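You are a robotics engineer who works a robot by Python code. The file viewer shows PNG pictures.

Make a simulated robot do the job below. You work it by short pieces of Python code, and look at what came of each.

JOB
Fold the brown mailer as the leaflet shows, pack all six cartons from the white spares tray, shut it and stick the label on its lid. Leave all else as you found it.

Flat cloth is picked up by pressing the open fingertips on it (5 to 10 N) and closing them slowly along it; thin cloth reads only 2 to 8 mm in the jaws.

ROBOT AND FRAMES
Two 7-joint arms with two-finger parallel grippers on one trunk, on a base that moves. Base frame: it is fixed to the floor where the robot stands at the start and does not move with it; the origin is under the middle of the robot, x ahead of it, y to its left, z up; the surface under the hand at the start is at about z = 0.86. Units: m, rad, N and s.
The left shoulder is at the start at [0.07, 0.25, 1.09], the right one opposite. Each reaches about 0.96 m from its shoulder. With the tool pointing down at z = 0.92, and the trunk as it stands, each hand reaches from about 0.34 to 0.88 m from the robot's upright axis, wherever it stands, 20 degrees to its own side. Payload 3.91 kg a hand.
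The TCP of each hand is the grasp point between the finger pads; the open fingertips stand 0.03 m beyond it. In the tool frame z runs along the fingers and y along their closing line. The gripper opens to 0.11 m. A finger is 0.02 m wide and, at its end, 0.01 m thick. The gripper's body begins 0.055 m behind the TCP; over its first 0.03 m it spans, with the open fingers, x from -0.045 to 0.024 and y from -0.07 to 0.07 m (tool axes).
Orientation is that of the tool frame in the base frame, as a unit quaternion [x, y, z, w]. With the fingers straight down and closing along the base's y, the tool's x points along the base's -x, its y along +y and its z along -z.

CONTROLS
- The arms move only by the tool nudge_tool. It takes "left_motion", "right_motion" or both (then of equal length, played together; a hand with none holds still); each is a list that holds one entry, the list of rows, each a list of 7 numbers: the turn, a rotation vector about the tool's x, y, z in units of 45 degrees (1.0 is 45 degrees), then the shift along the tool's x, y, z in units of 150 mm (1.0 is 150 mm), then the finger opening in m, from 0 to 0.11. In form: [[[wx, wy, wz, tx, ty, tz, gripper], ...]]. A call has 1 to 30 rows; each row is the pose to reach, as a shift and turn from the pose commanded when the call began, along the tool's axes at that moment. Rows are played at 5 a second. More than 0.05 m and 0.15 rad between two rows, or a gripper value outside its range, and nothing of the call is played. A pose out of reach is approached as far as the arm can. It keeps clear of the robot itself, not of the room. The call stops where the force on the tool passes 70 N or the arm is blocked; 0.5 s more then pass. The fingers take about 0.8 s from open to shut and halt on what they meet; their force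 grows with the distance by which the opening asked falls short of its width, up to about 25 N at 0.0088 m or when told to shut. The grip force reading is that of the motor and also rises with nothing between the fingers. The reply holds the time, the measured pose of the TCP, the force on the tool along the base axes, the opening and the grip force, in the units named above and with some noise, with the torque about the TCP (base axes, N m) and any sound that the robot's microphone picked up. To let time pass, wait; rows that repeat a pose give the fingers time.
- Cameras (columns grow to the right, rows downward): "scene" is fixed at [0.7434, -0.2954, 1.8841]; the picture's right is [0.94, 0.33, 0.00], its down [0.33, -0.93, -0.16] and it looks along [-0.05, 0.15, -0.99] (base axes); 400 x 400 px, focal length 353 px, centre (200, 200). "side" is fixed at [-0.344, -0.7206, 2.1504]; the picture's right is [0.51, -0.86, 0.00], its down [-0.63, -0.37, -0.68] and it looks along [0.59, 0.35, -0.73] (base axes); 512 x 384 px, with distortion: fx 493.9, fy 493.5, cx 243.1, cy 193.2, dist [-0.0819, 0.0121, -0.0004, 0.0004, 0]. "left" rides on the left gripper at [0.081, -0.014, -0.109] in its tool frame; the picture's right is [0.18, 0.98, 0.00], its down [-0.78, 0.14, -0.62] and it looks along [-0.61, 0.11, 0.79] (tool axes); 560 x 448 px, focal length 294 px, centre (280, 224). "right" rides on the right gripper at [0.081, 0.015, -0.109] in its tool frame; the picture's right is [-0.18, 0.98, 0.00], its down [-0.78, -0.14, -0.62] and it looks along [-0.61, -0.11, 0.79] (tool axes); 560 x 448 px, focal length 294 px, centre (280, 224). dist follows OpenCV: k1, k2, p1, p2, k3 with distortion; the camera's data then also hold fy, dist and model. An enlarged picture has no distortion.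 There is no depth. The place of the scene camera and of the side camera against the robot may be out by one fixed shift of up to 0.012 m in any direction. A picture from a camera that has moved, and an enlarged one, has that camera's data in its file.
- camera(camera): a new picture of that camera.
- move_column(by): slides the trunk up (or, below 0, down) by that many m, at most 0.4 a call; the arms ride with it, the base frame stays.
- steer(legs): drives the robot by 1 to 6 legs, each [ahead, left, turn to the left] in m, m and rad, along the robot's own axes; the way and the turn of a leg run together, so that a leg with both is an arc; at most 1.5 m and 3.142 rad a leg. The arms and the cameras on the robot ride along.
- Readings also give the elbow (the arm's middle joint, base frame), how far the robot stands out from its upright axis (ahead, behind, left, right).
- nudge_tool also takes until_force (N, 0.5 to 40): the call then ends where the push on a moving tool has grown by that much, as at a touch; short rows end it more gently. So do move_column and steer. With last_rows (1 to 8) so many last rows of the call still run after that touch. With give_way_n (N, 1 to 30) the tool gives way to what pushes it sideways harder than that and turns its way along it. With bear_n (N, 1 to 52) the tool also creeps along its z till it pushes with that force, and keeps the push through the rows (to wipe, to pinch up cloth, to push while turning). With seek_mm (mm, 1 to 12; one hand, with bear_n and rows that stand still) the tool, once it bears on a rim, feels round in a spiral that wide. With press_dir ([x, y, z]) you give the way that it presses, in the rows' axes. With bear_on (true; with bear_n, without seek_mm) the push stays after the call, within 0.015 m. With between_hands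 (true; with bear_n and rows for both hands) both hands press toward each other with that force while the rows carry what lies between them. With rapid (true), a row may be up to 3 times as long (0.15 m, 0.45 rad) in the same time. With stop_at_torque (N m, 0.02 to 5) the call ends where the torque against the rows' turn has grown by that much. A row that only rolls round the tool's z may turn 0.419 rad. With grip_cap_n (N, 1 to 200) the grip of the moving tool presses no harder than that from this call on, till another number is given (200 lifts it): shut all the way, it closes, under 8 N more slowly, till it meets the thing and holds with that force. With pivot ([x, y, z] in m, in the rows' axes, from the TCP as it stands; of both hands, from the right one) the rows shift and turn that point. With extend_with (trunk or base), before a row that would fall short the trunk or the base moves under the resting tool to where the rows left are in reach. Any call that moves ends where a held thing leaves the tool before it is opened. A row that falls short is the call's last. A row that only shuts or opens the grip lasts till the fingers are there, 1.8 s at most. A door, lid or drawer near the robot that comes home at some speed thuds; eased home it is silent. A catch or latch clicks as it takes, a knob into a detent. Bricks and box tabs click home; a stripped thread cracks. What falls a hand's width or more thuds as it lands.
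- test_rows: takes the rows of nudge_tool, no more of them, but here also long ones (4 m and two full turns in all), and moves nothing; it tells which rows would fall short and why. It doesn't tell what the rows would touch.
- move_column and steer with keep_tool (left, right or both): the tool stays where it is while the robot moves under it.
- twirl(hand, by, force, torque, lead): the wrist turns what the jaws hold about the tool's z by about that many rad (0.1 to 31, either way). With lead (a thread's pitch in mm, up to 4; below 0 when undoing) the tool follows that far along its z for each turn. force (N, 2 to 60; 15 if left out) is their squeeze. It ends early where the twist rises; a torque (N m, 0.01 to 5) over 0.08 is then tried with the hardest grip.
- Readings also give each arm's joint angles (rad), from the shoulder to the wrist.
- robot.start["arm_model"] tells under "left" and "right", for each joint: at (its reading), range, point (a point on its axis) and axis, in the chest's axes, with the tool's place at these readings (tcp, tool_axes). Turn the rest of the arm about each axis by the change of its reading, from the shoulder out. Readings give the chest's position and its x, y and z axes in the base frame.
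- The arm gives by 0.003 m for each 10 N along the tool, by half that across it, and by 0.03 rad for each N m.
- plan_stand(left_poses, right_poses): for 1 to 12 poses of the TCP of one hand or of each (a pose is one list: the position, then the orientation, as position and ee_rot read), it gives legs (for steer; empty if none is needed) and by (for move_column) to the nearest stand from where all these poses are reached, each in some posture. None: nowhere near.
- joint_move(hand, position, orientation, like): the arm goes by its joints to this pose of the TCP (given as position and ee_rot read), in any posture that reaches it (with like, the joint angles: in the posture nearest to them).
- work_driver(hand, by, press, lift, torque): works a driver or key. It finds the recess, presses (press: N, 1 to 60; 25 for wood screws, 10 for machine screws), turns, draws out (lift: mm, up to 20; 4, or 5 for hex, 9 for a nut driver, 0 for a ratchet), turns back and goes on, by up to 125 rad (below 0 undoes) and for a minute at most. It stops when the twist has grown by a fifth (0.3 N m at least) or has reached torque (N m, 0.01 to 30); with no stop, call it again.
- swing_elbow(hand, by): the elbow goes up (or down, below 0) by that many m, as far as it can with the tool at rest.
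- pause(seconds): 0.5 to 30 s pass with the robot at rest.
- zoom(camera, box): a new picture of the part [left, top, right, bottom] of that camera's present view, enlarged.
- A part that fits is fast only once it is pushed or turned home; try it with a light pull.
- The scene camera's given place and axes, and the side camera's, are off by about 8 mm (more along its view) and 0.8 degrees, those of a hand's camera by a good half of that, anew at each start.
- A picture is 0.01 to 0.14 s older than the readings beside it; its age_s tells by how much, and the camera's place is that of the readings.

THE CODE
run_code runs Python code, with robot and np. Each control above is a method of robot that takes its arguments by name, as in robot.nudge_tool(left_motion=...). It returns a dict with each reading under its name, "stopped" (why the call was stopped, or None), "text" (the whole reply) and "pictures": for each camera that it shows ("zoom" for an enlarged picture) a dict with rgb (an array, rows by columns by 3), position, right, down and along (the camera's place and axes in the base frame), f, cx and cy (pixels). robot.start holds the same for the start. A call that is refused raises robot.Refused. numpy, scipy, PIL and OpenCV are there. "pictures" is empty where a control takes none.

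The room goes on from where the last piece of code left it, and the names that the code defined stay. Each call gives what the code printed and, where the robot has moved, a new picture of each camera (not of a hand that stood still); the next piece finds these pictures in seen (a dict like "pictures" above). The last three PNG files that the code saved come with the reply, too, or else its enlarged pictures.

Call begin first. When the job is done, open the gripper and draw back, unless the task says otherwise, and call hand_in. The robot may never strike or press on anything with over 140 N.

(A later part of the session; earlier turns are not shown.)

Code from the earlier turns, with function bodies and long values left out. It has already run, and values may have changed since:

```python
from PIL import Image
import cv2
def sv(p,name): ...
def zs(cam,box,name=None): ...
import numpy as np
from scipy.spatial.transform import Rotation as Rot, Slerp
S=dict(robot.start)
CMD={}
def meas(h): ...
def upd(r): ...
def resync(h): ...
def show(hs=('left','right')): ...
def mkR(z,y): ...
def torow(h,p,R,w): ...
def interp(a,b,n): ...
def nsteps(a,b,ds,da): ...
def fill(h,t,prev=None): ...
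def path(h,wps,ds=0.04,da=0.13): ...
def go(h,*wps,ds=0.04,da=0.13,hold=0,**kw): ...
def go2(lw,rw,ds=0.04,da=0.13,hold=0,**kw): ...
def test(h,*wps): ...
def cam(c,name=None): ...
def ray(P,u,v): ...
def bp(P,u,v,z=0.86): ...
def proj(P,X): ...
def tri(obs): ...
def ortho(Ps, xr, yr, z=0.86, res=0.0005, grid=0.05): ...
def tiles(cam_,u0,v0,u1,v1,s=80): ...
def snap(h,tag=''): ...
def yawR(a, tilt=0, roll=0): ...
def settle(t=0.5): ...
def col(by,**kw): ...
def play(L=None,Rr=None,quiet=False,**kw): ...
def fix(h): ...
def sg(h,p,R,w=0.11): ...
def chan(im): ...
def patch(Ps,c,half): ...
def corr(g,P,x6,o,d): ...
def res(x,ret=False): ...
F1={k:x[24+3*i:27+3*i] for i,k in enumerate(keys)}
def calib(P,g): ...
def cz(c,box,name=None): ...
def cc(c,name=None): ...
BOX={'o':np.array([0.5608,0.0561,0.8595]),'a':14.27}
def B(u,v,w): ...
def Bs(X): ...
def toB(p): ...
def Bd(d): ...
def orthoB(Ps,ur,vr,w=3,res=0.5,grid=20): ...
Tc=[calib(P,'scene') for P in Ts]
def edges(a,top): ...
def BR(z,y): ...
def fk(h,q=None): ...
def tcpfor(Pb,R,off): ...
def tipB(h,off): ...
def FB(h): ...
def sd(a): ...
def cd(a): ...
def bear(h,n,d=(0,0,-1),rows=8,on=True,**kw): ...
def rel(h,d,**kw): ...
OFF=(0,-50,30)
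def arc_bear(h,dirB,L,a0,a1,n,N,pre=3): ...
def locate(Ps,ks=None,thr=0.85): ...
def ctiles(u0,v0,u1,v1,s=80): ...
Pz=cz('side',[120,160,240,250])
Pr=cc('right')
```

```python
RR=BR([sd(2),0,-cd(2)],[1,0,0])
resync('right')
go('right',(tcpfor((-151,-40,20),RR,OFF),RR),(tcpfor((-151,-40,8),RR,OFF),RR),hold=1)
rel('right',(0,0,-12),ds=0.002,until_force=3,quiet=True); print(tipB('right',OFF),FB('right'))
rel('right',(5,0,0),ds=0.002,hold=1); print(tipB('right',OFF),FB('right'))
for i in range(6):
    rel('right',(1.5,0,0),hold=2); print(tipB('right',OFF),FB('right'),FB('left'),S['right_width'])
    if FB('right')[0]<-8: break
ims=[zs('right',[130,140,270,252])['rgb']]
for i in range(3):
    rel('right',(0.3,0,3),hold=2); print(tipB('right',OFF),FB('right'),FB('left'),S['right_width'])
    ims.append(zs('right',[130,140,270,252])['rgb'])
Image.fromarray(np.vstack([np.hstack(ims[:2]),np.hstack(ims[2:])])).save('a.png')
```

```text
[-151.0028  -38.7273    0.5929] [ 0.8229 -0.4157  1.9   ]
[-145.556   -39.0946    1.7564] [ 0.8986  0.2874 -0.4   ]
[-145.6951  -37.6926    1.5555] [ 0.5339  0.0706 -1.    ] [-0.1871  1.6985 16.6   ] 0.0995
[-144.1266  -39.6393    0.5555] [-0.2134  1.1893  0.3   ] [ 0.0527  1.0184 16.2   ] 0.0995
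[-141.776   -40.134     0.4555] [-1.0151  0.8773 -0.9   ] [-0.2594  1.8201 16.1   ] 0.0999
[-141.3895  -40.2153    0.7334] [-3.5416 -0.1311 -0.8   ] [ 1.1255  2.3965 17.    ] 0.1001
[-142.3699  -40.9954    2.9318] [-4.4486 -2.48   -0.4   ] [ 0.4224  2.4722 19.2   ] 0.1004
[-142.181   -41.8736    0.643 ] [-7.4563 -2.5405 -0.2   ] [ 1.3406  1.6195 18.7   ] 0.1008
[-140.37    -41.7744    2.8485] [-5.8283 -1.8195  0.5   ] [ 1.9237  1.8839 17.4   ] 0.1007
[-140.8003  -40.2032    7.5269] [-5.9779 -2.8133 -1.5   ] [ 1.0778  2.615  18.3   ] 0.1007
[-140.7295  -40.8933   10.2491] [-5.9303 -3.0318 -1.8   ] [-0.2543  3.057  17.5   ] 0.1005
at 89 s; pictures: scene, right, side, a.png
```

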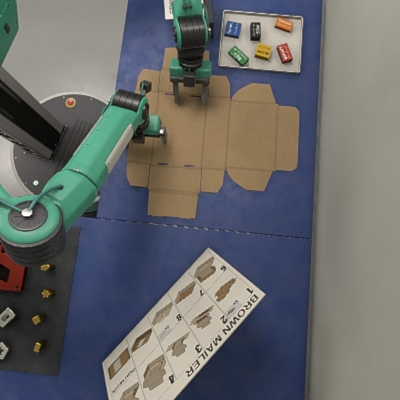

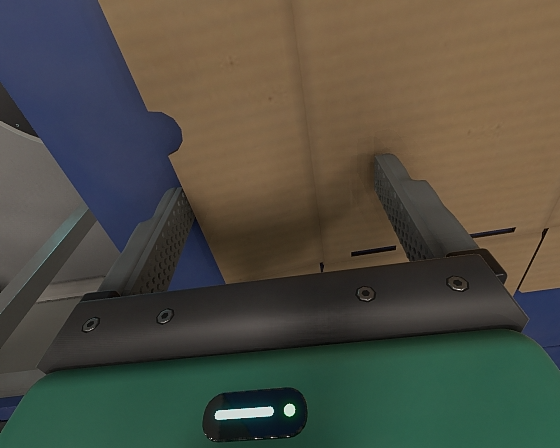

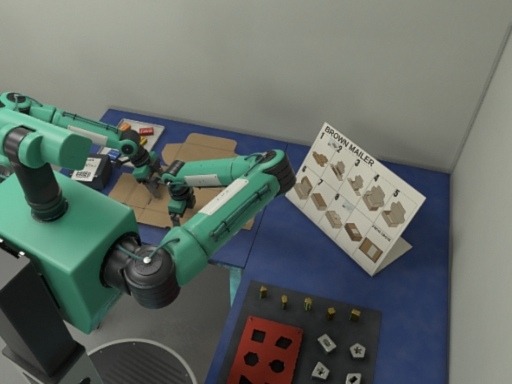

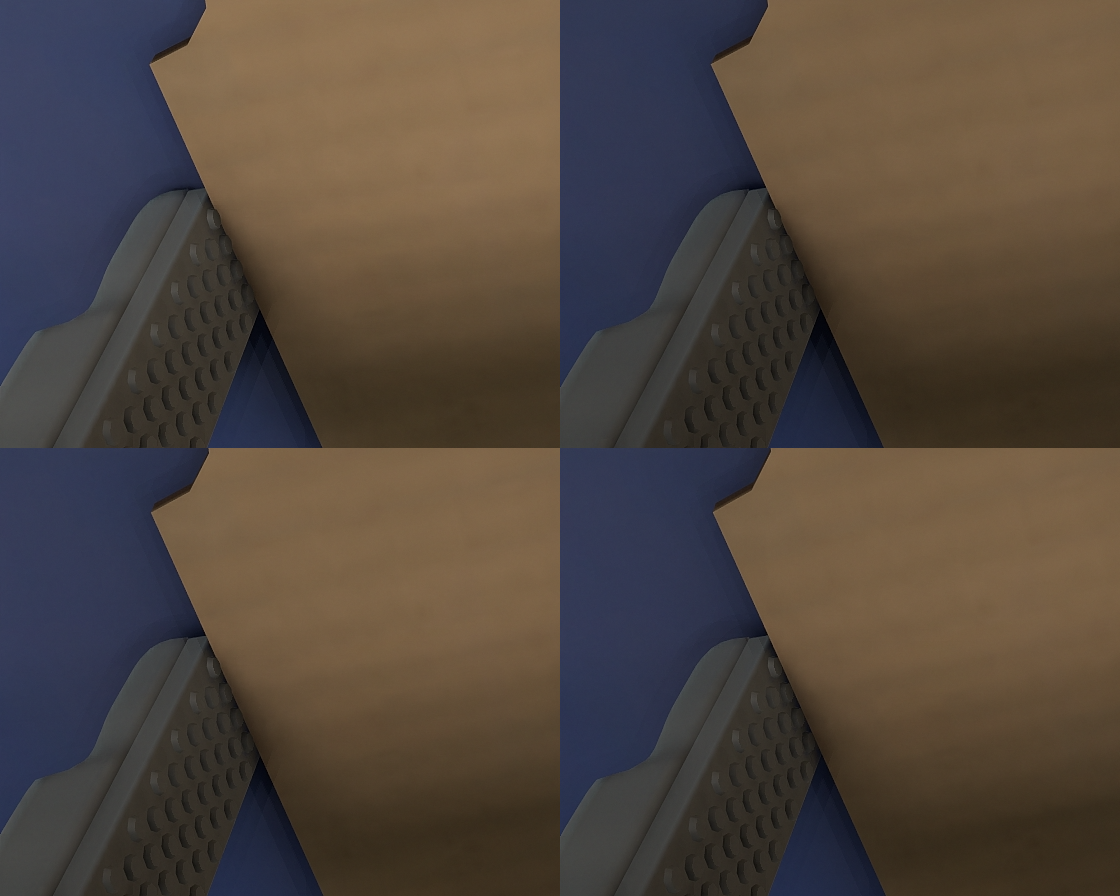

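```python
def arc_steps(h,dirB,L,a0,a1,step=3,N=7,off=None,verbose=True):
    d=np.array(dirB,float); a=a0; up=np.array([0,0,1.])
    while a<a1-1e-6:
        F=FB(h); rad=-d*cd(a)+up*sd(a); tan=d*sd(a)+up*cd(a)
        Fr=F@rad
        c=np.clip((N-Fr)*0.25,-1,0.8)
        b=min(a+step,a1)
        dp=d*L*(cd(a)-cd(b))+up*L*(sd(b)-sd(a))-rad*c
        rel(h,dp,hold=2); a=b
        F=FB(h); rad=-d*cd(a)+up*sd(a); tan=d*sd(a)+up*cd(a)
        if verbose: print(round(a),tipB(h,off).round(1),'Fr %.1f Ft %.1f'%(F@rad,F@tan),F.round(1))
        if F@rad<1.0: print('lost?'); return False
    return True
arc_steps('right',(1,0,0),71,8,26,off=OFF)
zs('right',[130,140,270,252],'a.png'); zs('left',[0,60,250,260],'b.png')
```

```text
11 [-139.6  -42.1   14.7] Fr 5.6 Ft -2.7 [-6.  -3.3 -1.6]
14 [-137.3  -42.4   18. ] Fr 6.8 Ft -2.9 [-7.3 -3.8 -1.2]
17 [-138.1  -41.3   20.1] Fr 5.3 Ft -3.6 [-6.2 -3.2 -1.9]
20 [-137.   -41.7   24.5] Fr 5.7 Ft -4.0 [-6.7 -4.5 -1.8]
23 [-134.6  -42.    28.9] Fr 7.7 Ft -3.7 [-8.5 -5.  -0.4]
26 [-132.5  -42.    31.3] Fr 5.6 Ft -5.0 [-7.2 -4.  -2. ]
at 93 s; pictures: scene, right, side, a.png, b.png
```

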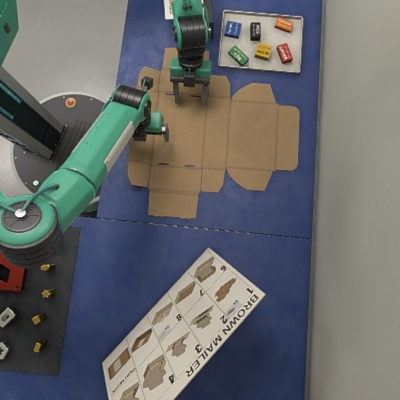

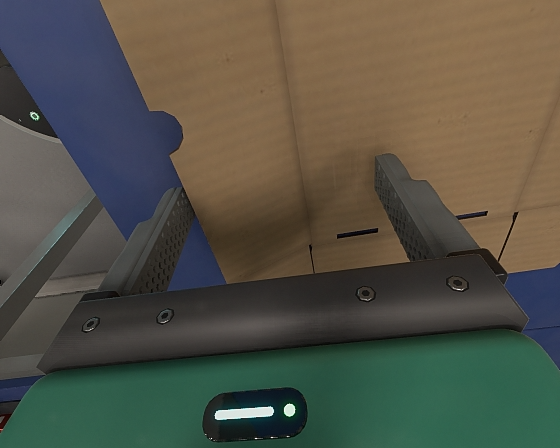

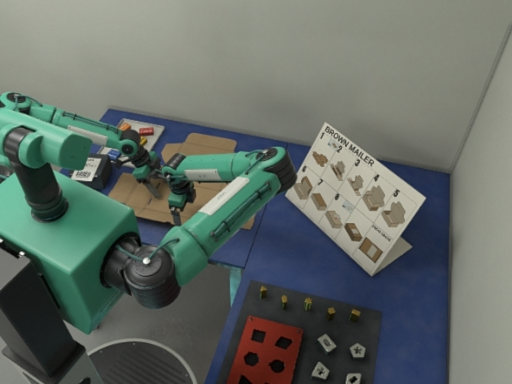

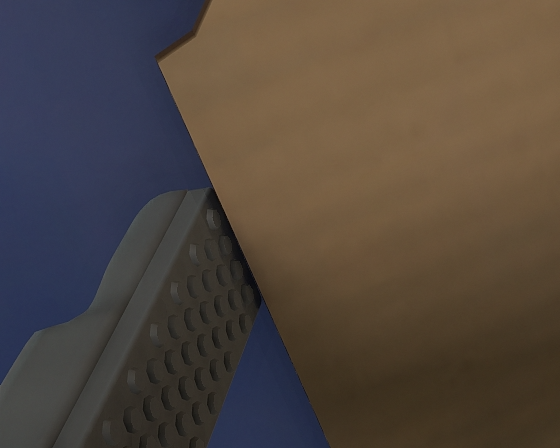

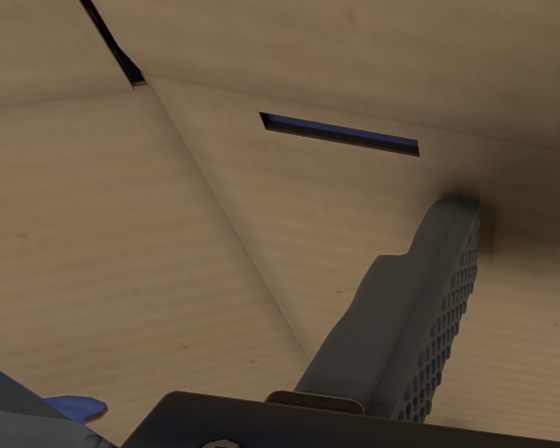

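```python
ims=[]
for a0,a1 in((26,35),(35,44),(44,53)):
    ok=arc_steps('right',(1,0,0),71,a0,a1,N=8,off=OFF)
    ims.append(zs('right',[130,140,270,252])['rgb'])
    if not ok: break
Image.fromarray(np.hstack(ims)).save('a.png'); print(FB('left'))
```

```text
29 [-131.7  -42.    34.1] Fr 6.7 Ft -4.8 [-8.2 -4.9 -1. ]
32 [-129.1  -42.9   38.9] Fr 6.4 Ft -3.3 [-7.2 -5.3  0.6]
35 [-125.6  -40.9   41.7] Fr 7.3 Ft -3.4 [-8.  -5.3  1.4]
38 [-123.4  -41.    45.1] Fr 7.2 Ft -3.8 [-8.  -4.8  1.5]
41 [-121.5  -42.    49. ] Fr 5.6 Ft -4.4 [-7.1 -5.3  0.3]
44 [-119.6  -42.1   51. ] Fr 8.3 Ft -4.2 [-8.9 -4.   2.7]
47 [-115.8  -41.3   52.9] Fr 6.4 Ft -4.6 [-7.7 -4.   1.6]
50 [-112.1  -40.2   56.6] Fr 7.4 Ft -3.6 [-7.5 -3.7  3.4]
53 [-109.9  -41.8   59.2] Fr 7.3 Ft -3.4 [-7.1 -3.9  3.8]
[ 3.4251  1.2957 17.9   ]
at 99 s; pictures: scene, right, side, a.png
```

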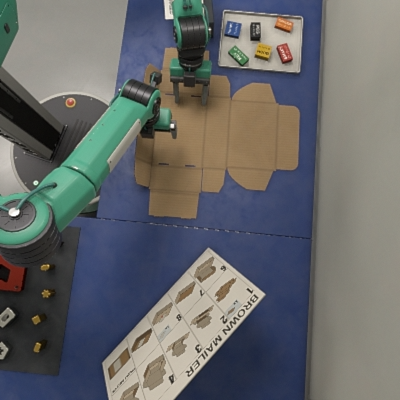

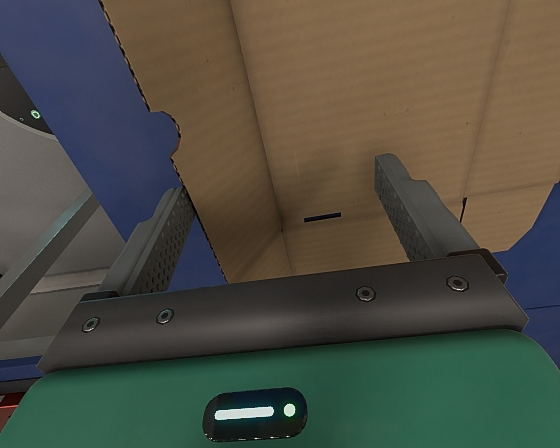

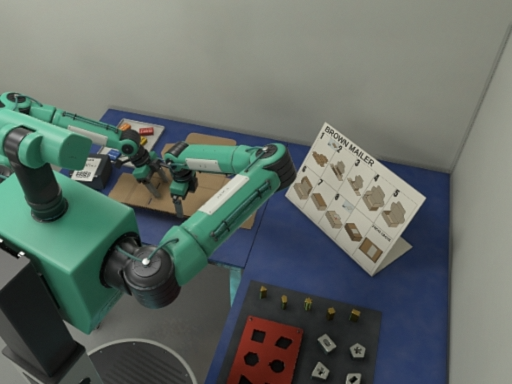

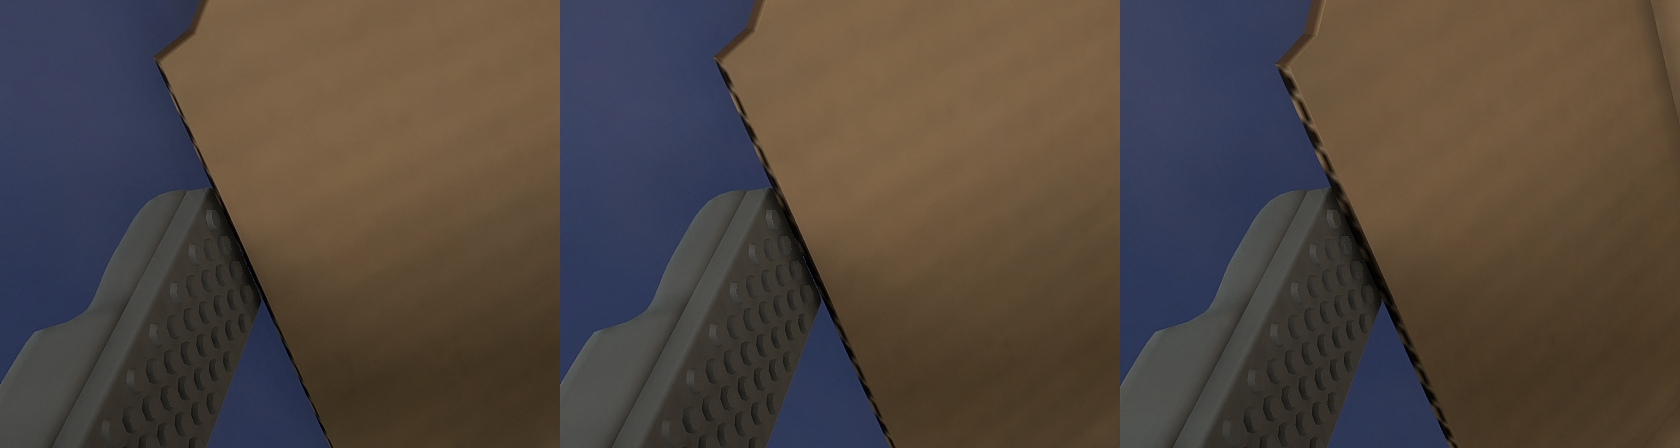

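```python
def Th(pt,ax,ang):
    R=Rot.from_rotvec(np.array(ax,float)*np.radians(ang)).as_matrix(); T=np.eye(4); T[:3,:3]=R; T[:3,3]=np.array(pt)-R@np.array(pt,float); return T
ANG=dict(F=0,K=0,lid=0,tuck=0,dL=0,dR=0,eFL=0,eFR=0,eKL=0,eKR=0,sL=0,sR=0,mL=0,mR=0,iL=0,iR=0)
HW=2.0
def panels(A=None):
    A={**ANG,**(A or {})}; out={}; I=np.eye(4)
    def add(n,T,poly): out[n]=(np.c_[np.array(poly,float),np.full(len(poly),HW),np.ones(len(poly))]@T.T)[:,:3]
    add('floor',I,[(-74.5,-116),(-74.5,116),(74.5,116),(74.5,-116)])
    TF=Th((-74.5,0,HW),(0,1,0),A['F']); add('F',TF,[(-74.5,-113),(-145.5,-113),(-145.5,-10),(-135,0),(-145.5,10),(-145.5,113),(-74.5,113)])
    TK=Th((74.5,0,HW),(0,-1,0),A['K']); add('K',TK,[(74.5,-113),(146,-113),(146,113),(74.5,113)])
    TL=TK@Th((146,0,HW),(0,-1,0),A['lid']); add('lid',TL,[(146,-105.5),(291,-105.5),(291,105.5),(146,105.5)])
    TT=TL@Th((291,0,HW),(0,-1,0),A['tuck']); add('tuck',TT,[(291,-100),(336,-100),(350,-94),(356.5,-80),(356.5,80),(350,94),(336,100),(291,100)])
    for s,n in((1,'L'),(-1,'R')):
        add('d'+n,TL@Th((0,s*105.5,HW),(s,0,0),A['d'+n]),[(149,s*105.5),(152,s*120),(164,s*136),(182,s*151),(210,s*167.5),(262,s*167.5),(285,s*105.5)])
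        for f,T,m in((-1,TF,'F'),(1,TK,'K')):
            add('e'+m+n,T@Th((0,s*113,HW),(s,0,0),A['e'+m+n]),[(f*77.5,s*113),(f*77.5,s*179),(f*81.5,s*183),(f*127.5,s*183),(f*140,s*158),(f*143,s*113)])
        T1=Th((0,s*116,HW),(s,0,0),A['s'+n]); add('s'+n,T1,[(-75.5,s*116),(-75.5,s*187.5),(75.5,s*187.5),(75.5,s*116)])
        T2=T1@Th((0,s*187.5,HW),(s,0,0),A['m'+n]); T3=T2@Th((0,s*194,HW),(s,0,0),A['i'+n])
        add('m'+n,T2,[(-71.5,s*187.5),(-71.5,s*194),(71.5,s*194),(71.5,s*187.5)])
        add('i'+n,T3,[(-71.5,s*194),(-69,s*264),(69,s*264),(71.5,s*194)])
        for f in(-1,1): add('slot%d'%f+n,I,[(f*24,s*107.5),(f*55,s*107.5),(f*55,s*111.5),(f*24,s*111.5)])
    return out
def over(P,A=None,scale=1,only=None):
    im=np.ascontiguousarray(P['rgb']).copy()
    if scale!=1: im=cv2.resize(im,None,fx=scale,fy=scale,interpolation=cv2.INTER_CUBIC)
    for n,poly in panels(A).items():
        if only and n not in only: continue
        X=Bs(poly)
        for a,b in zip(X,np.roll(X,-1,0)):
            if min((a-P['position'])@P['along'],(b-P['position'])@P['along'])<0.02: continue
            q=(proj(P,np.array([a,b]))-0.5/scale)*scale
            if np.abs(q).max()>1e4: continue
            cv2.line(im,tuple((q[0]*16).astype(int).tolist()),tuple((q[1]*16).astype(int).tolist()),(0,255,255),1,cv2.LINE_AA,4)
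    return im
def save(im,name): Image.fromarray(im).save(name)
BOX0=dict(BOX)
def refit(Ps,ks,thr=0.85):
    """re-locate the box frame from flat features"""
    src=[];dst=[]
    for k in ks:
        cb=Rot.from_euler('z',-BOX0['a'],degrees=True).apply(F1[k]-BOX0['o'])*1000; cb[2]=3
        cur=dict(BOX); BOX.update(BOX0); t=orthoB(Tc,(cb[0]-20,cb[0]+20-1e-6),(cb[1]-20,cb[1]+20-1e-6),grid=0); BOX.update(cur)
        s=orthoB(Ps,(cb[0]-45,cb[0]+45-1e-6),(cb[1]-45,cb[1]+45-1e-6),grid=0)
        m=cv2.matchTemplate(chan(s),chan(t),cv2.TM_CCOEFF_NORMED); _,mx,_,loc=cv2.minMaxLoc(m)
        if mx<thr: continue
        src.append(cb[:2]); dst.append(cb[:2]+np.array([-(loc[1]-50),-(loc[0]-50)])*0.5)
    src=np.array(src);dst=np.array(dst)
    if len(src)<2: print('too few',len(src)); return
    keep=np.ones(len(src),bool)
    for it in range(len(src)):
        a=src[keep]-src[keep].mean(0);b=dst[keep]-dst[keep].mean(0)
        th=np.arctan2((a[:,0]*b[:,1]-a[:,1]*b[:,0]).sum(),(a*b).sum()); R=np.array([[np.cos(th),-np.sin(th)],[np.sin(th),np.cos(th)]])
        t=dst[keep].mean(0)-R@src[keep].mean(0); e=np.linalg.norm(src@R.T+t-dst,axis=1)
        if e[keep].max()<2 or keep.sum()<=2: break
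        keep[np.argmax(e*keep)]=False
    BOX['o']=B(t[0],t[1],0); BOX['a']+=np.degrees(th)
    print('refit',keep.sum(),'of',len(src),'shift',t.round(1),'turn %.2f'%np.degrees(th),'err %.1f'%e[keep].max(),BOX)
rel('right',(-25,0,0),ds=0.008,hold=2)
refit(ctiles(110,0,320,230),['sl1','sl2','sr1','sr2','Lw_b','Lw_f','Rw_b','Rw_f','eBL','eBR','dL','dR','tL','tR','hL','hR'])
Pr=cc('right'); Pl=cc('left')
save(np.hstack([over(Pr,{'F':30},1.5),over(Pl,{'F':30},1.5)]),'a.png')
```

```text
refit 14 of 15 shift [ 2.9 -0.7] turn 0.87 err 0.7 {'o': array([0.564 , 0.0554, 0.8595]), 'a': np.float64(15.136219104813867)}
at 101 s; pictures: scene, right, side, a.png
```

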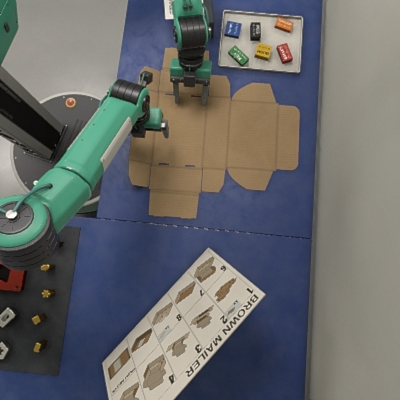

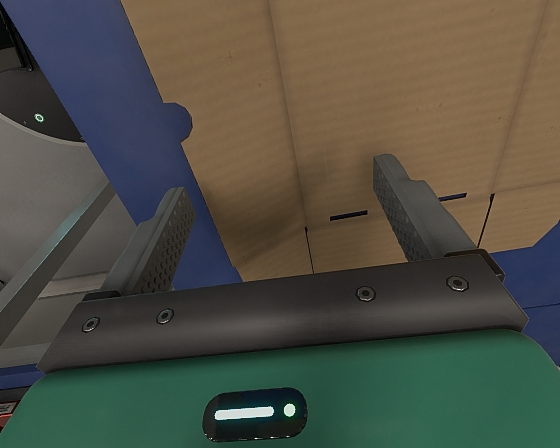

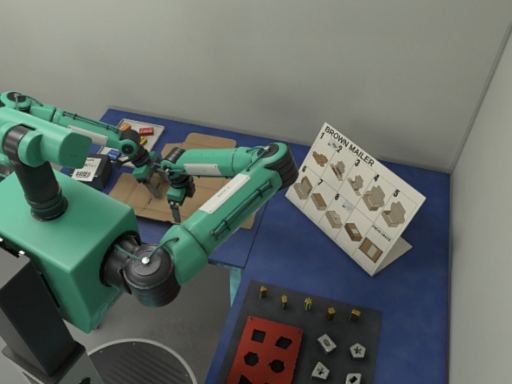

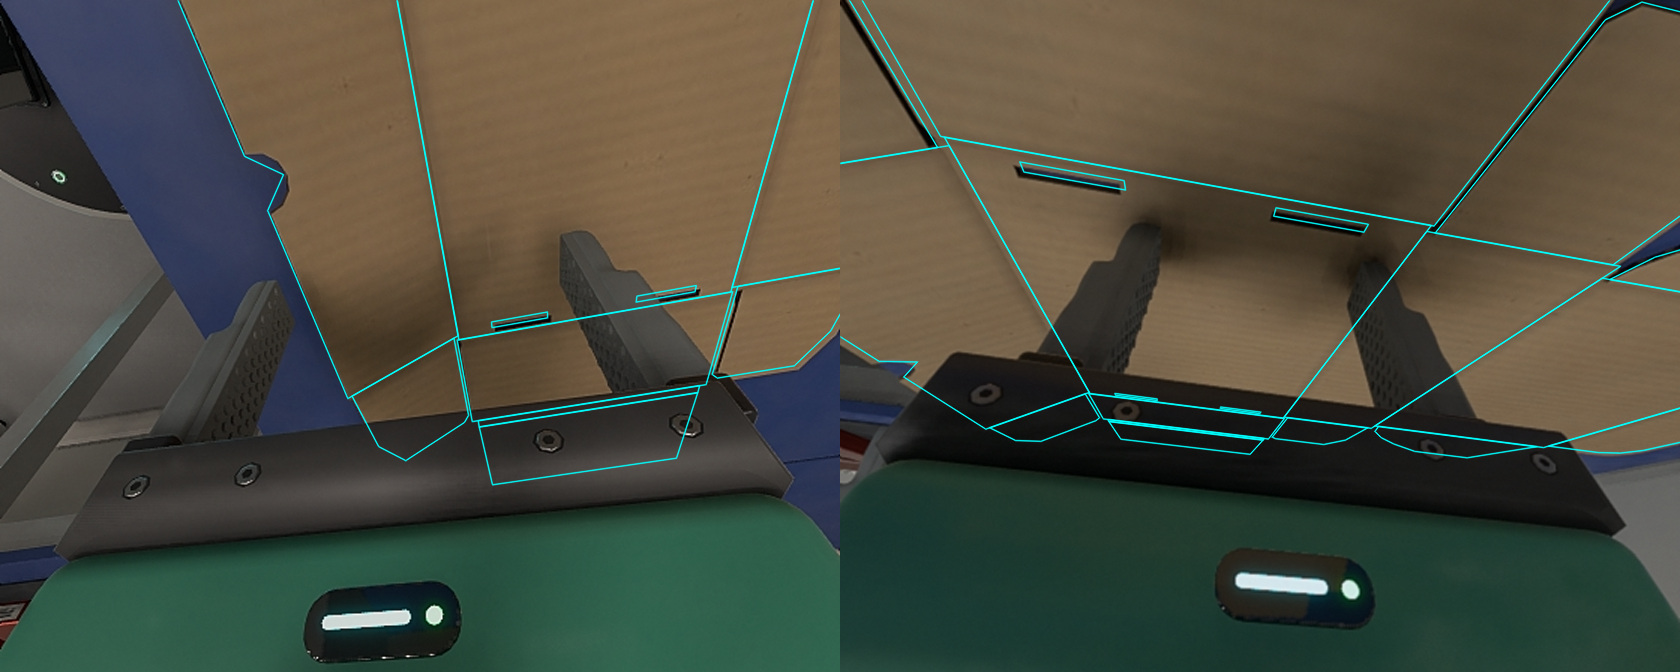

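```python
RR=BR([0,0,-1],[1,0,0])
def fw(th,v=-40):
    if th<=90: return (-74.5-71*cd(th)-1.5*sd(th), v, 2+71*sd(th)-12)
    return (-74.5-59*cd(th)-1.5*sd(th), v, 2+59*sd(th))
go('right',(tcpfor((-146,-40,55),RR,OFF),RR),(tcpfor((-146,-40,25),RR,OFF),RR))
for seg in ([30,40,50,60],[70,80,90],[100,107,113]):
    go('right',*[(tcpfor(fw(t),RR,OFF),RR) for t in seg],ds=0.005,hold=2); print(seg[-1],tipB('right',OFF).round(1),FB('right').round(1),FB('left').round(1))
P1=cc('right')
rel('right',(-45,0,0),ds=0.008,hold=2)
P2=cc('right')
save(np.hstack([over(P1,{'F':113},1.5),over(P2,{'F':88},1.5)]),'a.png')
```

```text
60 [-114.9  -41.3   56.4] [-7.  -1.2  2.2] [ 3.3  1.4 17.4]
90 [-78.3 -40.9  62.4] [-3.7  0.7  1.8] [ 1.7  0.2 18.3]
113 [-55.4 -42.   59.7] [-3.4 -0.   1.7] [ 3.5  1.8 18.2]
at 110 s; pictures: scene, right, side, a.png
```

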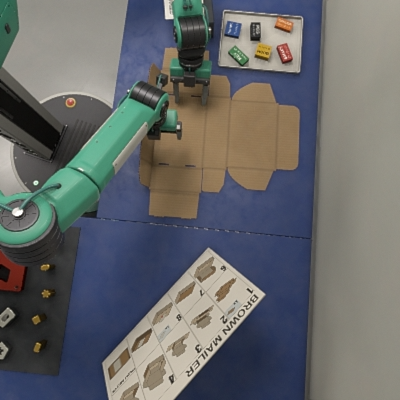

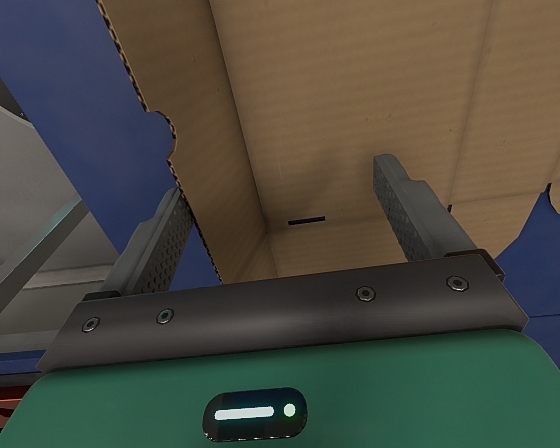

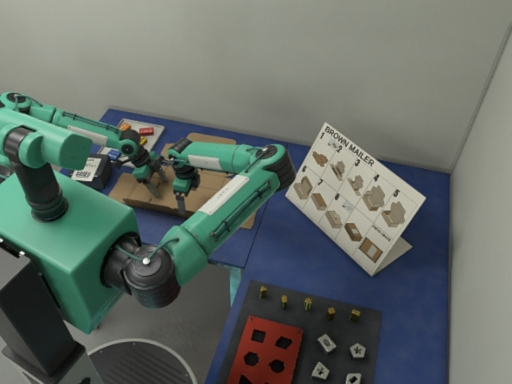

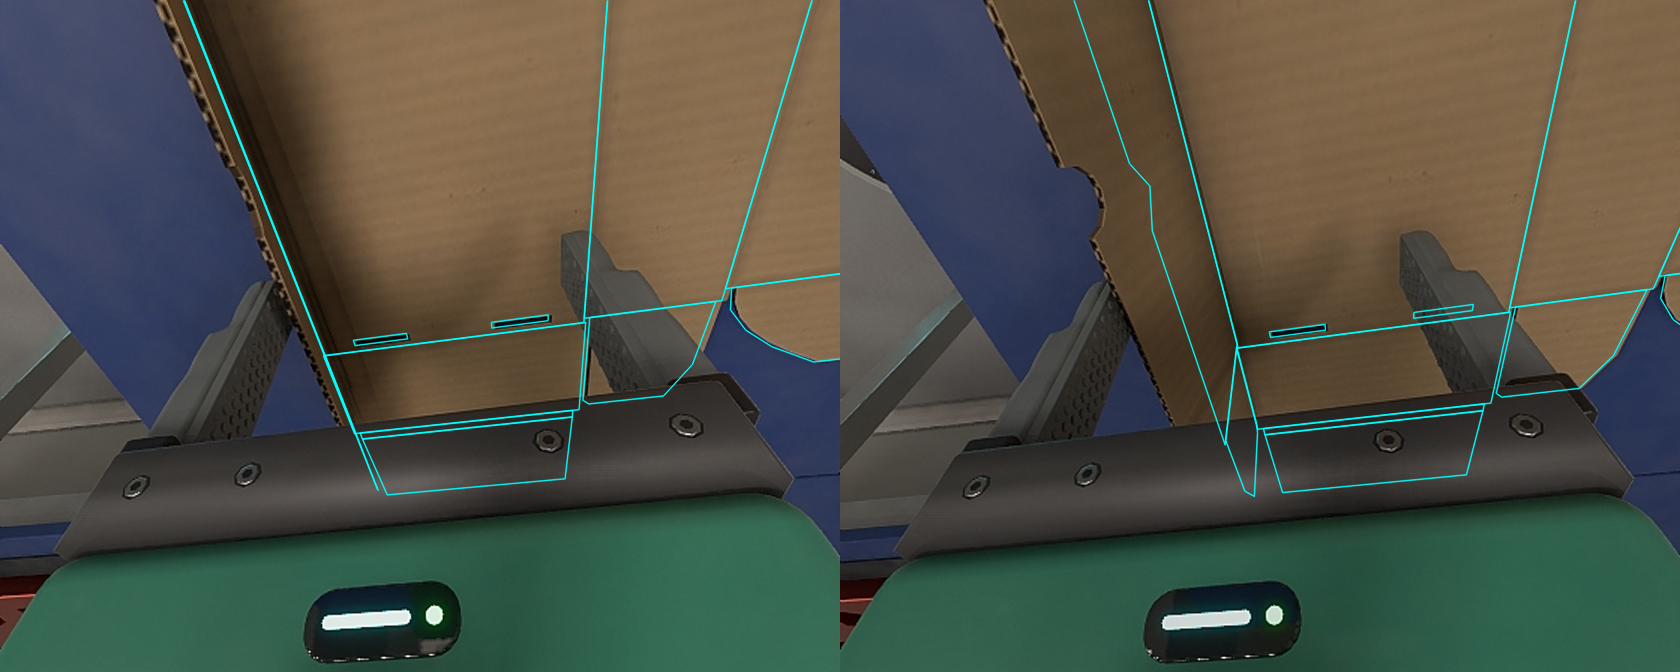

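```python
from scipy.optimize import minimize_scalar
def fitang(P,name,pan,idx,uv,A=None,lo=-10,hi=200):
    """angle of joint name so that the edge idx of the panel passes through the pixels uv"""
    def f(a):
        X=Bs(panels({**(A or {}),name:a})[pan][list(idx)]); q=proj(P,X)
        if len(idx)==1: return float(((q[0]-np.array(uv[0]))**2).sum())
        d=q[1]-q[0]; d/=np.linalg.norm(d); n=np.array([-d[1],d[0]])
        return float((((np.array(uv)-q[0])@n)**2).sum())
    aa=np.arange(lo,hi,1.0); e=[f(a) for a in aa]; return aa[np.argmin(e)],min(e)**0.5
print(fitang(P1,'F','F',(1,2),[(110,0),(206,262)],lo=60,hi=130))
print(fitang(P2,'F','F',(1,2),[(100,0),(206,250)],lo=40,hi=130))
print(FB('right'))
rel('right',(-22,0,0),ds=0.008,hold=2)
P3=cc('right'); print(FB('right'))
save(over(P3,{'F':68},1.5),'a.png')
```

```text
(np.float64(108.0), 10.770059793843567)
(np.float64(71.0), 1.8418652878412733)
[-1.0436 -0.0285  0.4   ]
[-0.0625  0.5349  1.3   ]
at 111 s; pictures: scene, right, side, a.png
```

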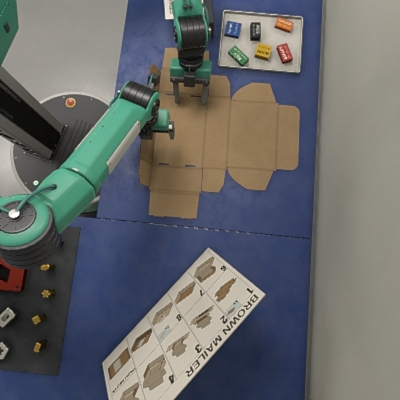

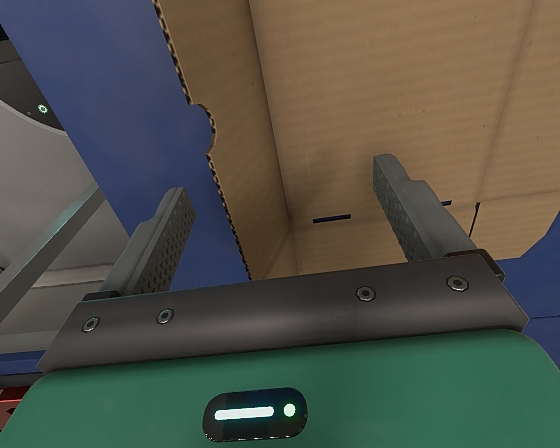

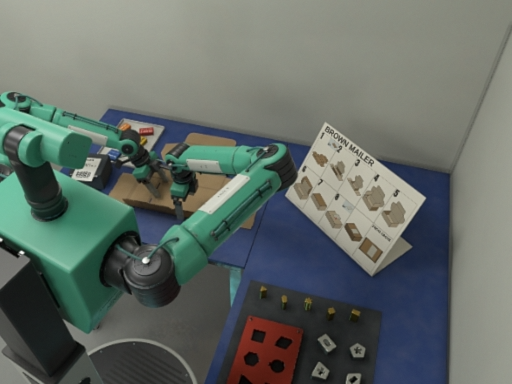

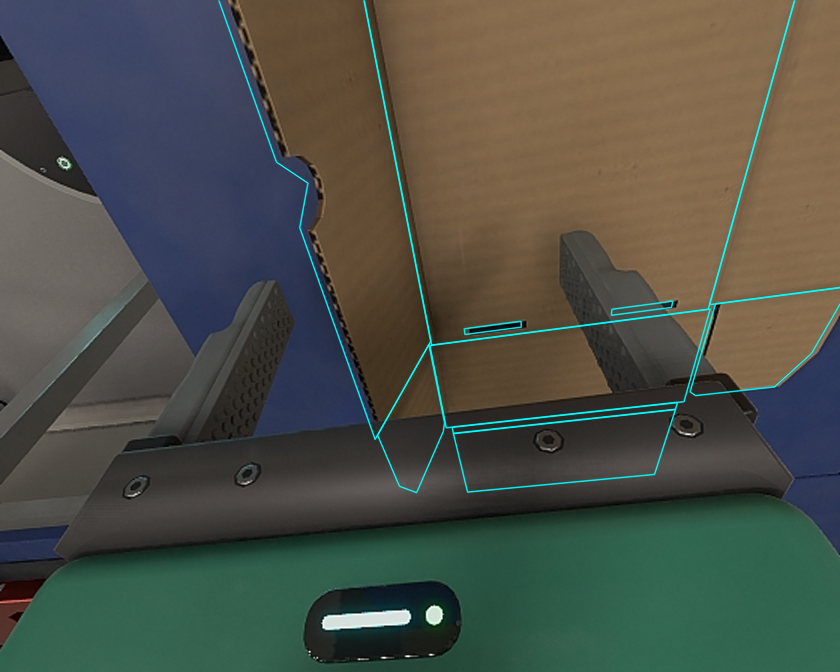

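```python
def hold(h,Pb,R,w,off,n=18,lift=12):
    go(h,(tcpfor((Pb[0],Pb[1],lift),R,off),R,w),hold=2)
    rel(h,(0,0,-lift-2),ds=0.002,until_force=4,quiet=True)
    bear(h,n); print('hold',h,tipB(h,off).round(1),FB(h).round(1))
def release(h,up=12):
    resync(h); rel(h,(0,0,up),ds=0.006)
release('left')
RL=BR([0,-sd(25),-cd(25)],[1,0,0])
hold('left',(36,92),RL,0.05,(10,0,30))
go('right',*[(tcpfor(fw(t),RR,OFF),RR) for t in (70,90,100,110,120,127,134)],ds=0.005,hold=3); print(tipB('right',OFF).round(1),FB('right').round(1),FB('left').round(1))
P1=cc('right')
go('right',*[(tcpfor(fw(t),RR,OFF),RR) for t in (120,105,90,70)],ds=0.008,hold=2)
P2=cc('right')
save(np.hstack([over(P1,{'F':130},1.5),over(P2,{'F':88},1.5)]),'a.png')
```

```text
hold left [35.2 89.4  2.6] [ 0.6  1.5 18.5]
[-34.5 -40.5  47.2] [-2.6 -0.2  4.1] [ 0.3  1.2 17.6]
at 124 s; pictures: scene, right, left, side, a.png
```

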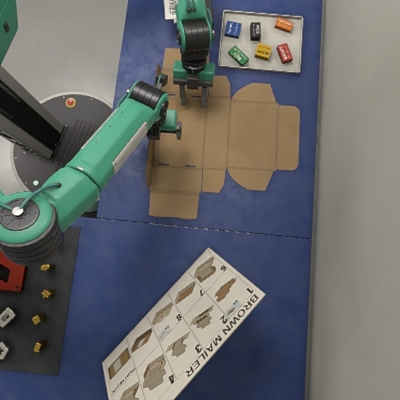

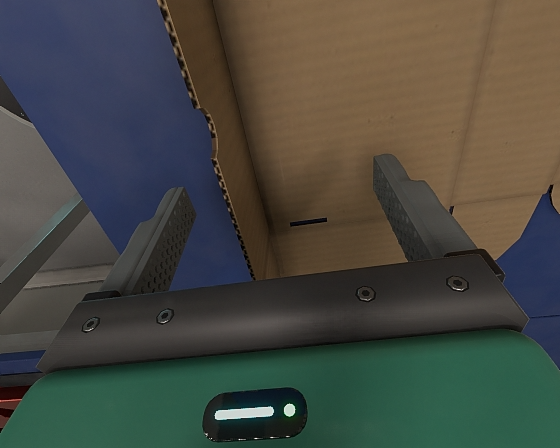

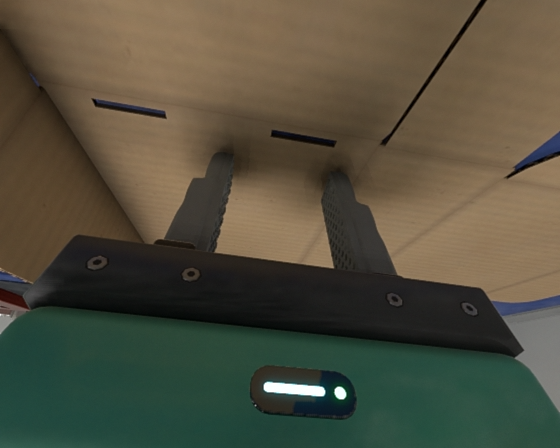

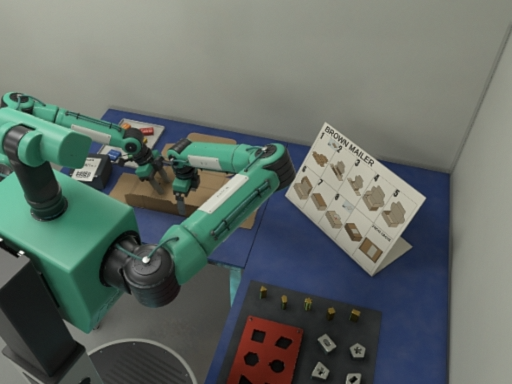

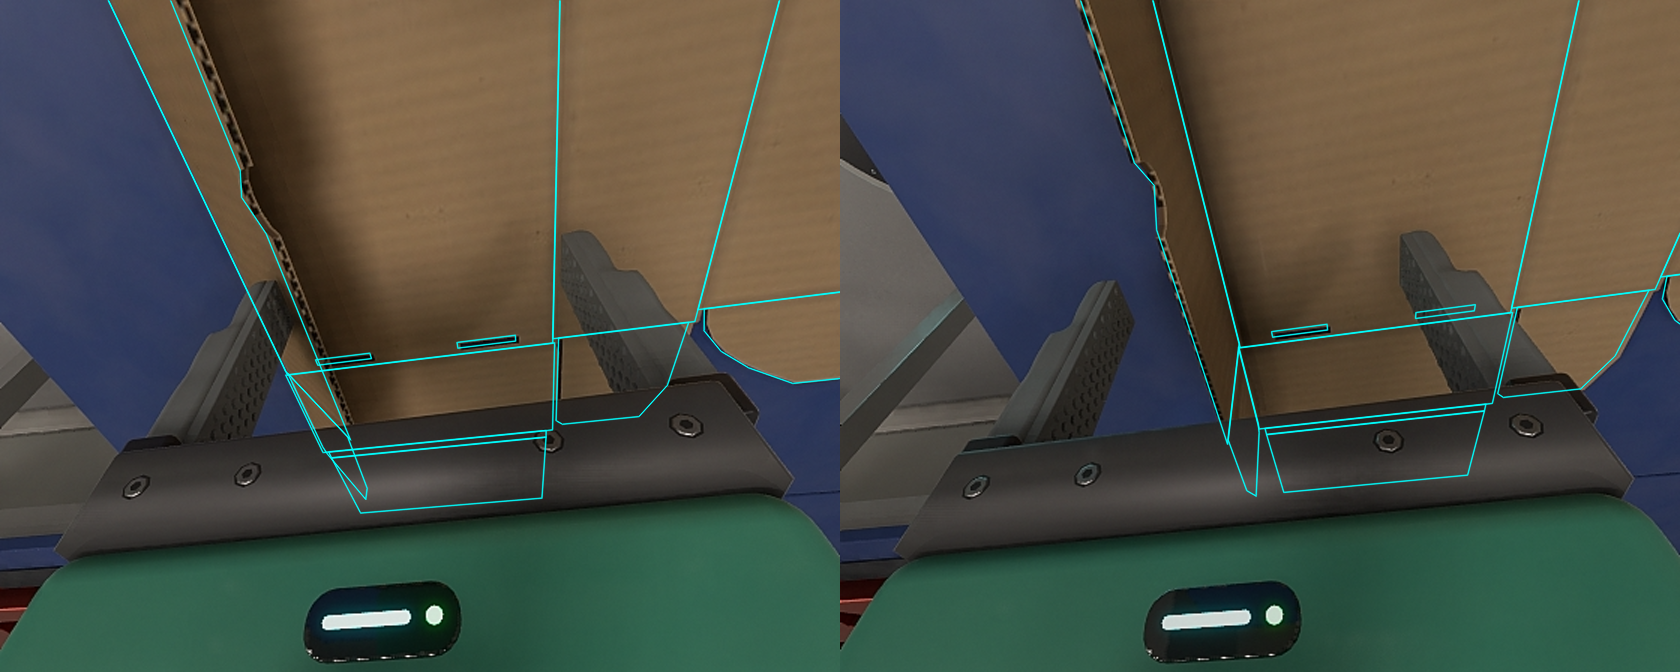

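```python
ANG['F']=89
release('left'); go('left',(B(20,170,220),))
go('right',(B(-75,-40,80),RR,0.04),hold=3); fix('right'); print(toB(meas('right')[0]))
go('right',(None,None,0.0),hold=3,grip_cap_n=10); show(['right'])
rel('right',(-100,0,0),ds=0.01,hold=2); show(['right'])
go('right',(None,None,0.03),hold=3)
rel('right',(0,0,120))
BOX['o']=B(-100,0,0)
refit(ctiles(80,0,300,250),['sl1','sl2','sr1','sr2','Lw_b','Lw_f','Rw_b','Rw_f','eBL','eBR','dL','dR','tL','tR','hL','hR'])
Ps=cc('scene')
for uv in[(0,210),(97,218),(208,248),(102,362),(311,238)]: print(uv,bp(Ps,*uv),toB(bp(Ps,*uv)).round())
```

```text
[-74.8058 -39.1612  80.4   ]
right p [ 0.5021 -0.0015  0.9398] z [ 0.003 -0.002 -1.   ] y [0.967 0.257 0.002] F [0.2, -0.4, -0.2] w 0.0027 g 10.3 err [0.1 1.3 0.3] aerr 0.4
right p [ 0.4031 -0.0282  0.9389] z [ 0.003 -0.002 -1.   ] y [0.967 0.257 0.002] F [-0.3, -0.6, 0.9] w 0.0027 g 9.8 err [-2.4  0.7 -0.6] aerr 0.4
refit 16 of 16 shift [-3.3 -1.3] turn 0.06 err 0.8 {'o': array([0.4646, 0.0272, 0.8595]), 'a': np.float64(15.1936786760156)}
(0, 210) [ 0.1551 -0.347   0.86  ] [-397. -280.    1.]
(97, 218) [ 0.4284 -0.2751  0.86  ] [-114. -282.    1.]
(208, 248) [ 0.7589 -0.2494  0.86  ] [ 212. -344.    1.]
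(102, 362) [ 0.589  -0.6341  0.86  ] [ -53. -671.    1.]
(311, 238) [ 1.028  -0.1242  0.86  ] [ 504. -294.    1.]
at 136 s; pictures: scene, right, left, side, 236_zoom.png, 237_zoom.png, 238_zoom.png
```

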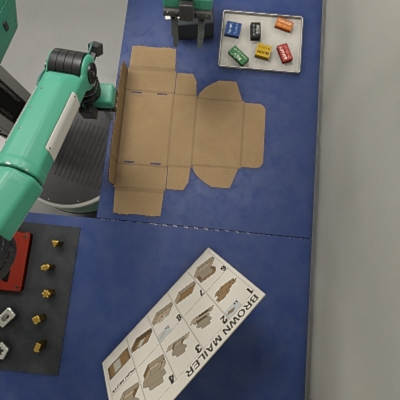

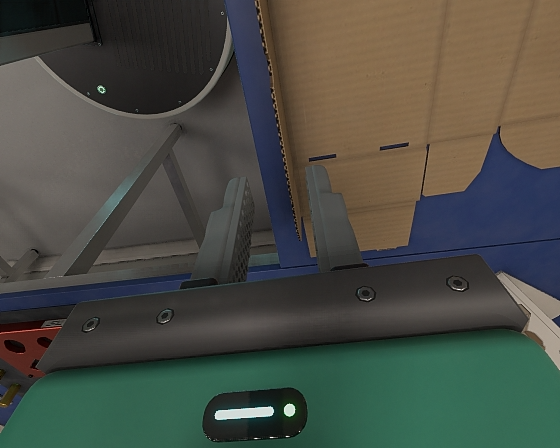

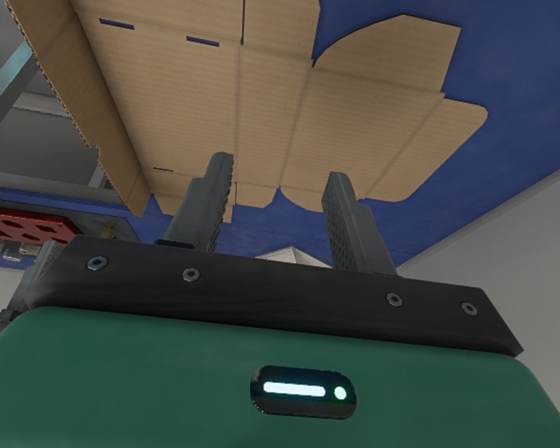

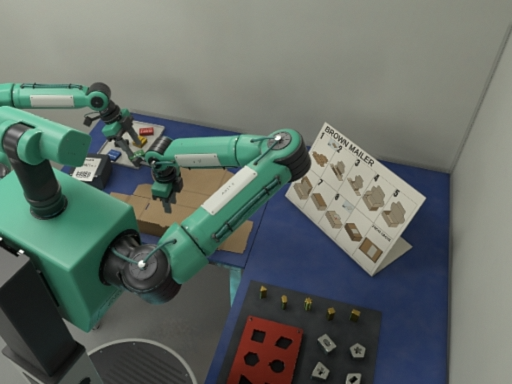

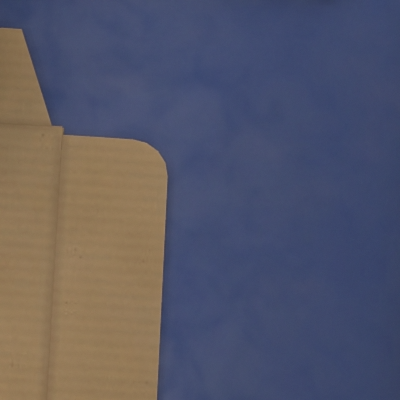

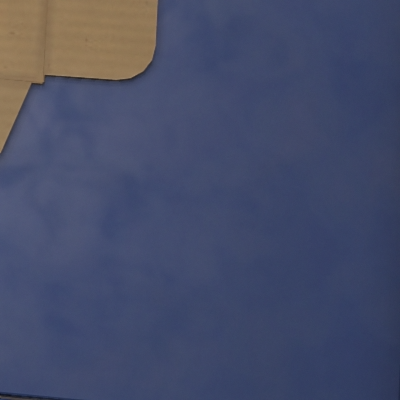

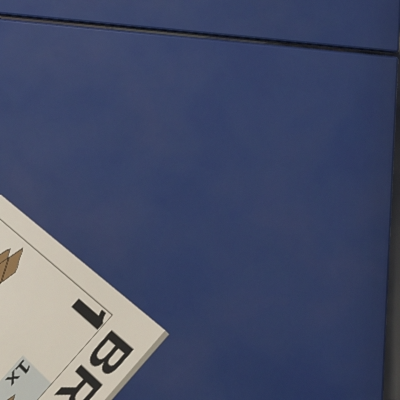

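```python
go2([(B(60,200,260),BR([0,0,-1],[1,0,0]))],[(B(60,-150,260),BR([0,0,-1],[1,0,0]))])
def steer(legs,**kw):
    r=robot.steer(legs=legs,**kw); upd(r); settle(); resync('left'); resync('right'); print(r['stopped'],S['robot x, y, heading'],S['stands out']); return r
r=steer([[0,0,np.radians(15)]]); print(r['text'])
RT=BR([-sd(2),0,-cd(2)],[1,0,0]); OFF2=(0,50,30)
test('right',(tcpfor((365,-60,100),RT,OFF2),RT),(tcpfor((365,-60,0),RT,OFF2),RT),(tcpfor((274,-60,200),RT,OFF2),RT))
test('right',(tcpfor((365,0,100),RT,OFF2),RT),(tcpfor((365,0,0),RT,OFF2),RT),(tcpfor((274,0,200),RT,OFF2),RT))
```

```text
None [0.0021, 0.0014, 0.269] [0.623, 0.29, 0.641, 0.513]
time: 139.1
left_position: [0.3926, 0.3494, 1.1126]
left_ee_rot: [0.493, 0.87, 0.001, -0.002]
left_wrist_force: [-0.1, -0.4, -0.4]
left_torque: [0.02, 0.01, 0.0]
left_width: 0.0499
left_grasp_force: 0.0
left_joint angles: [1.861, 0.96, -1.775, 2.157, 1.723, -1.511, -0.124]
left_elbow: [0.1472, 0.6268, 1.3238]
right_position: [0.5701, 0.0463, 1.1139]
right_ee_rot: [0.494, 0.869, 0.0, 0.002]
right_wrist_force: [0.1, 0.0, 0.1]
right_torque: [0.03, 0.0, 0.0]
right_width: 0.0301
right_grasp_force: 0.1
right_joint angles: [1.918, 0.534, -1.89, 1.801, -1.314, 1.375, -0.644]
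right_elbow: [0.505, -0.3118, 1.3723]
trunk travel left (down, up): [-0.693, 0.247]
robot x, y, heading: [0.0021, 0.0013, 0.27]
stands out: [0.623, 0.29, 0.639, 0.514]
chest position: [0.005, 0.0015, 1.2591]
chest axes: [[0.9642, 0.265, -0.004], [-0.265, 0.9642, 0.0003], [0.004, 0.0007, 1.0]]
every row is in reach
every row is in reach
at 140 s; pictures: scene, right, left, side
```

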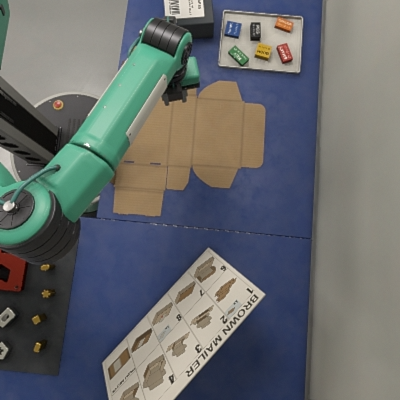

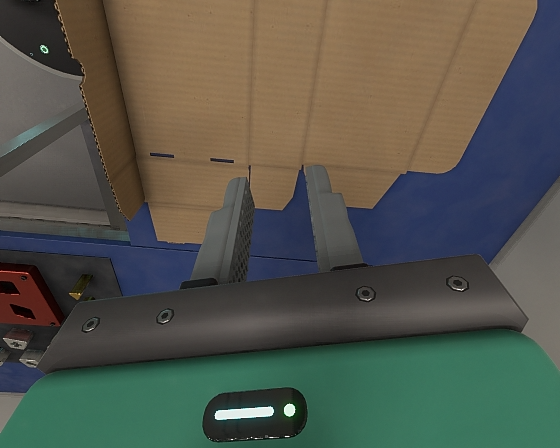

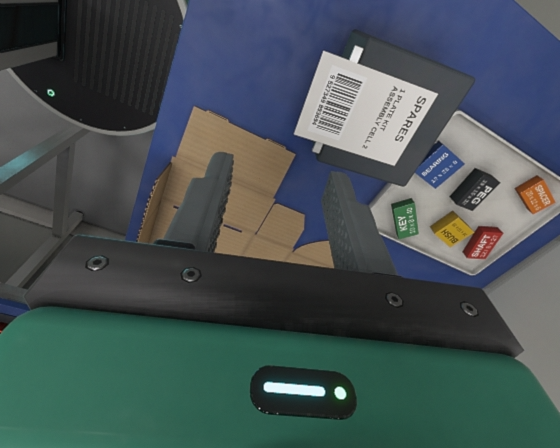

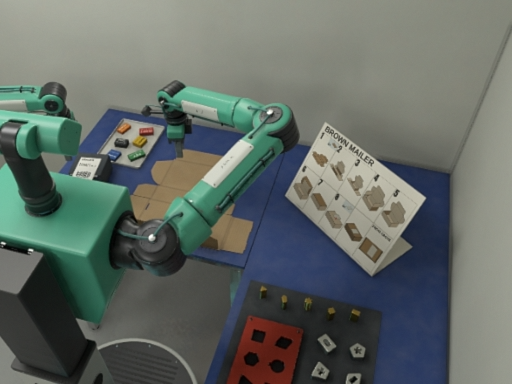

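```python
Pr=cc('right'); save(over(Pr,None,1.5),'a.png')
RL=BR([0,-sd(25),-cd(25)],[1,0,0])
go('right',(tcpfor((365,0,150),RT,OFF2),RT,0.10))
go('left',(tcpfor((15,90,150),RL,(10,0,30)),RL,0.07))
hold('left',(15,90),RL,0.07,(10,0,30))
go('right',(tcpfor((364,0,12),RT,OFF2),RT,0.10),hold=1); fix('right')
rel('right',(0,0,-16),ds=0.002,until_force=3,quiet=True); print(tipB('right',OFF2),FB('right'))
print(S['right_joint angles'])
zs('right',[310,110,450,222],'b.png')
```

```text
hold left [15.  89.5  2.8] [-1.4  1.1 18.3]
[364.6808   2.2272   0.0361] [0.2454 0.1406 0.2   ]
[1.438, 0.089, -1.923, 0.667, -1.349, 1.267, -1.005]
at 153 s; pictures: scene, right, left, side, a.png, b.png
```

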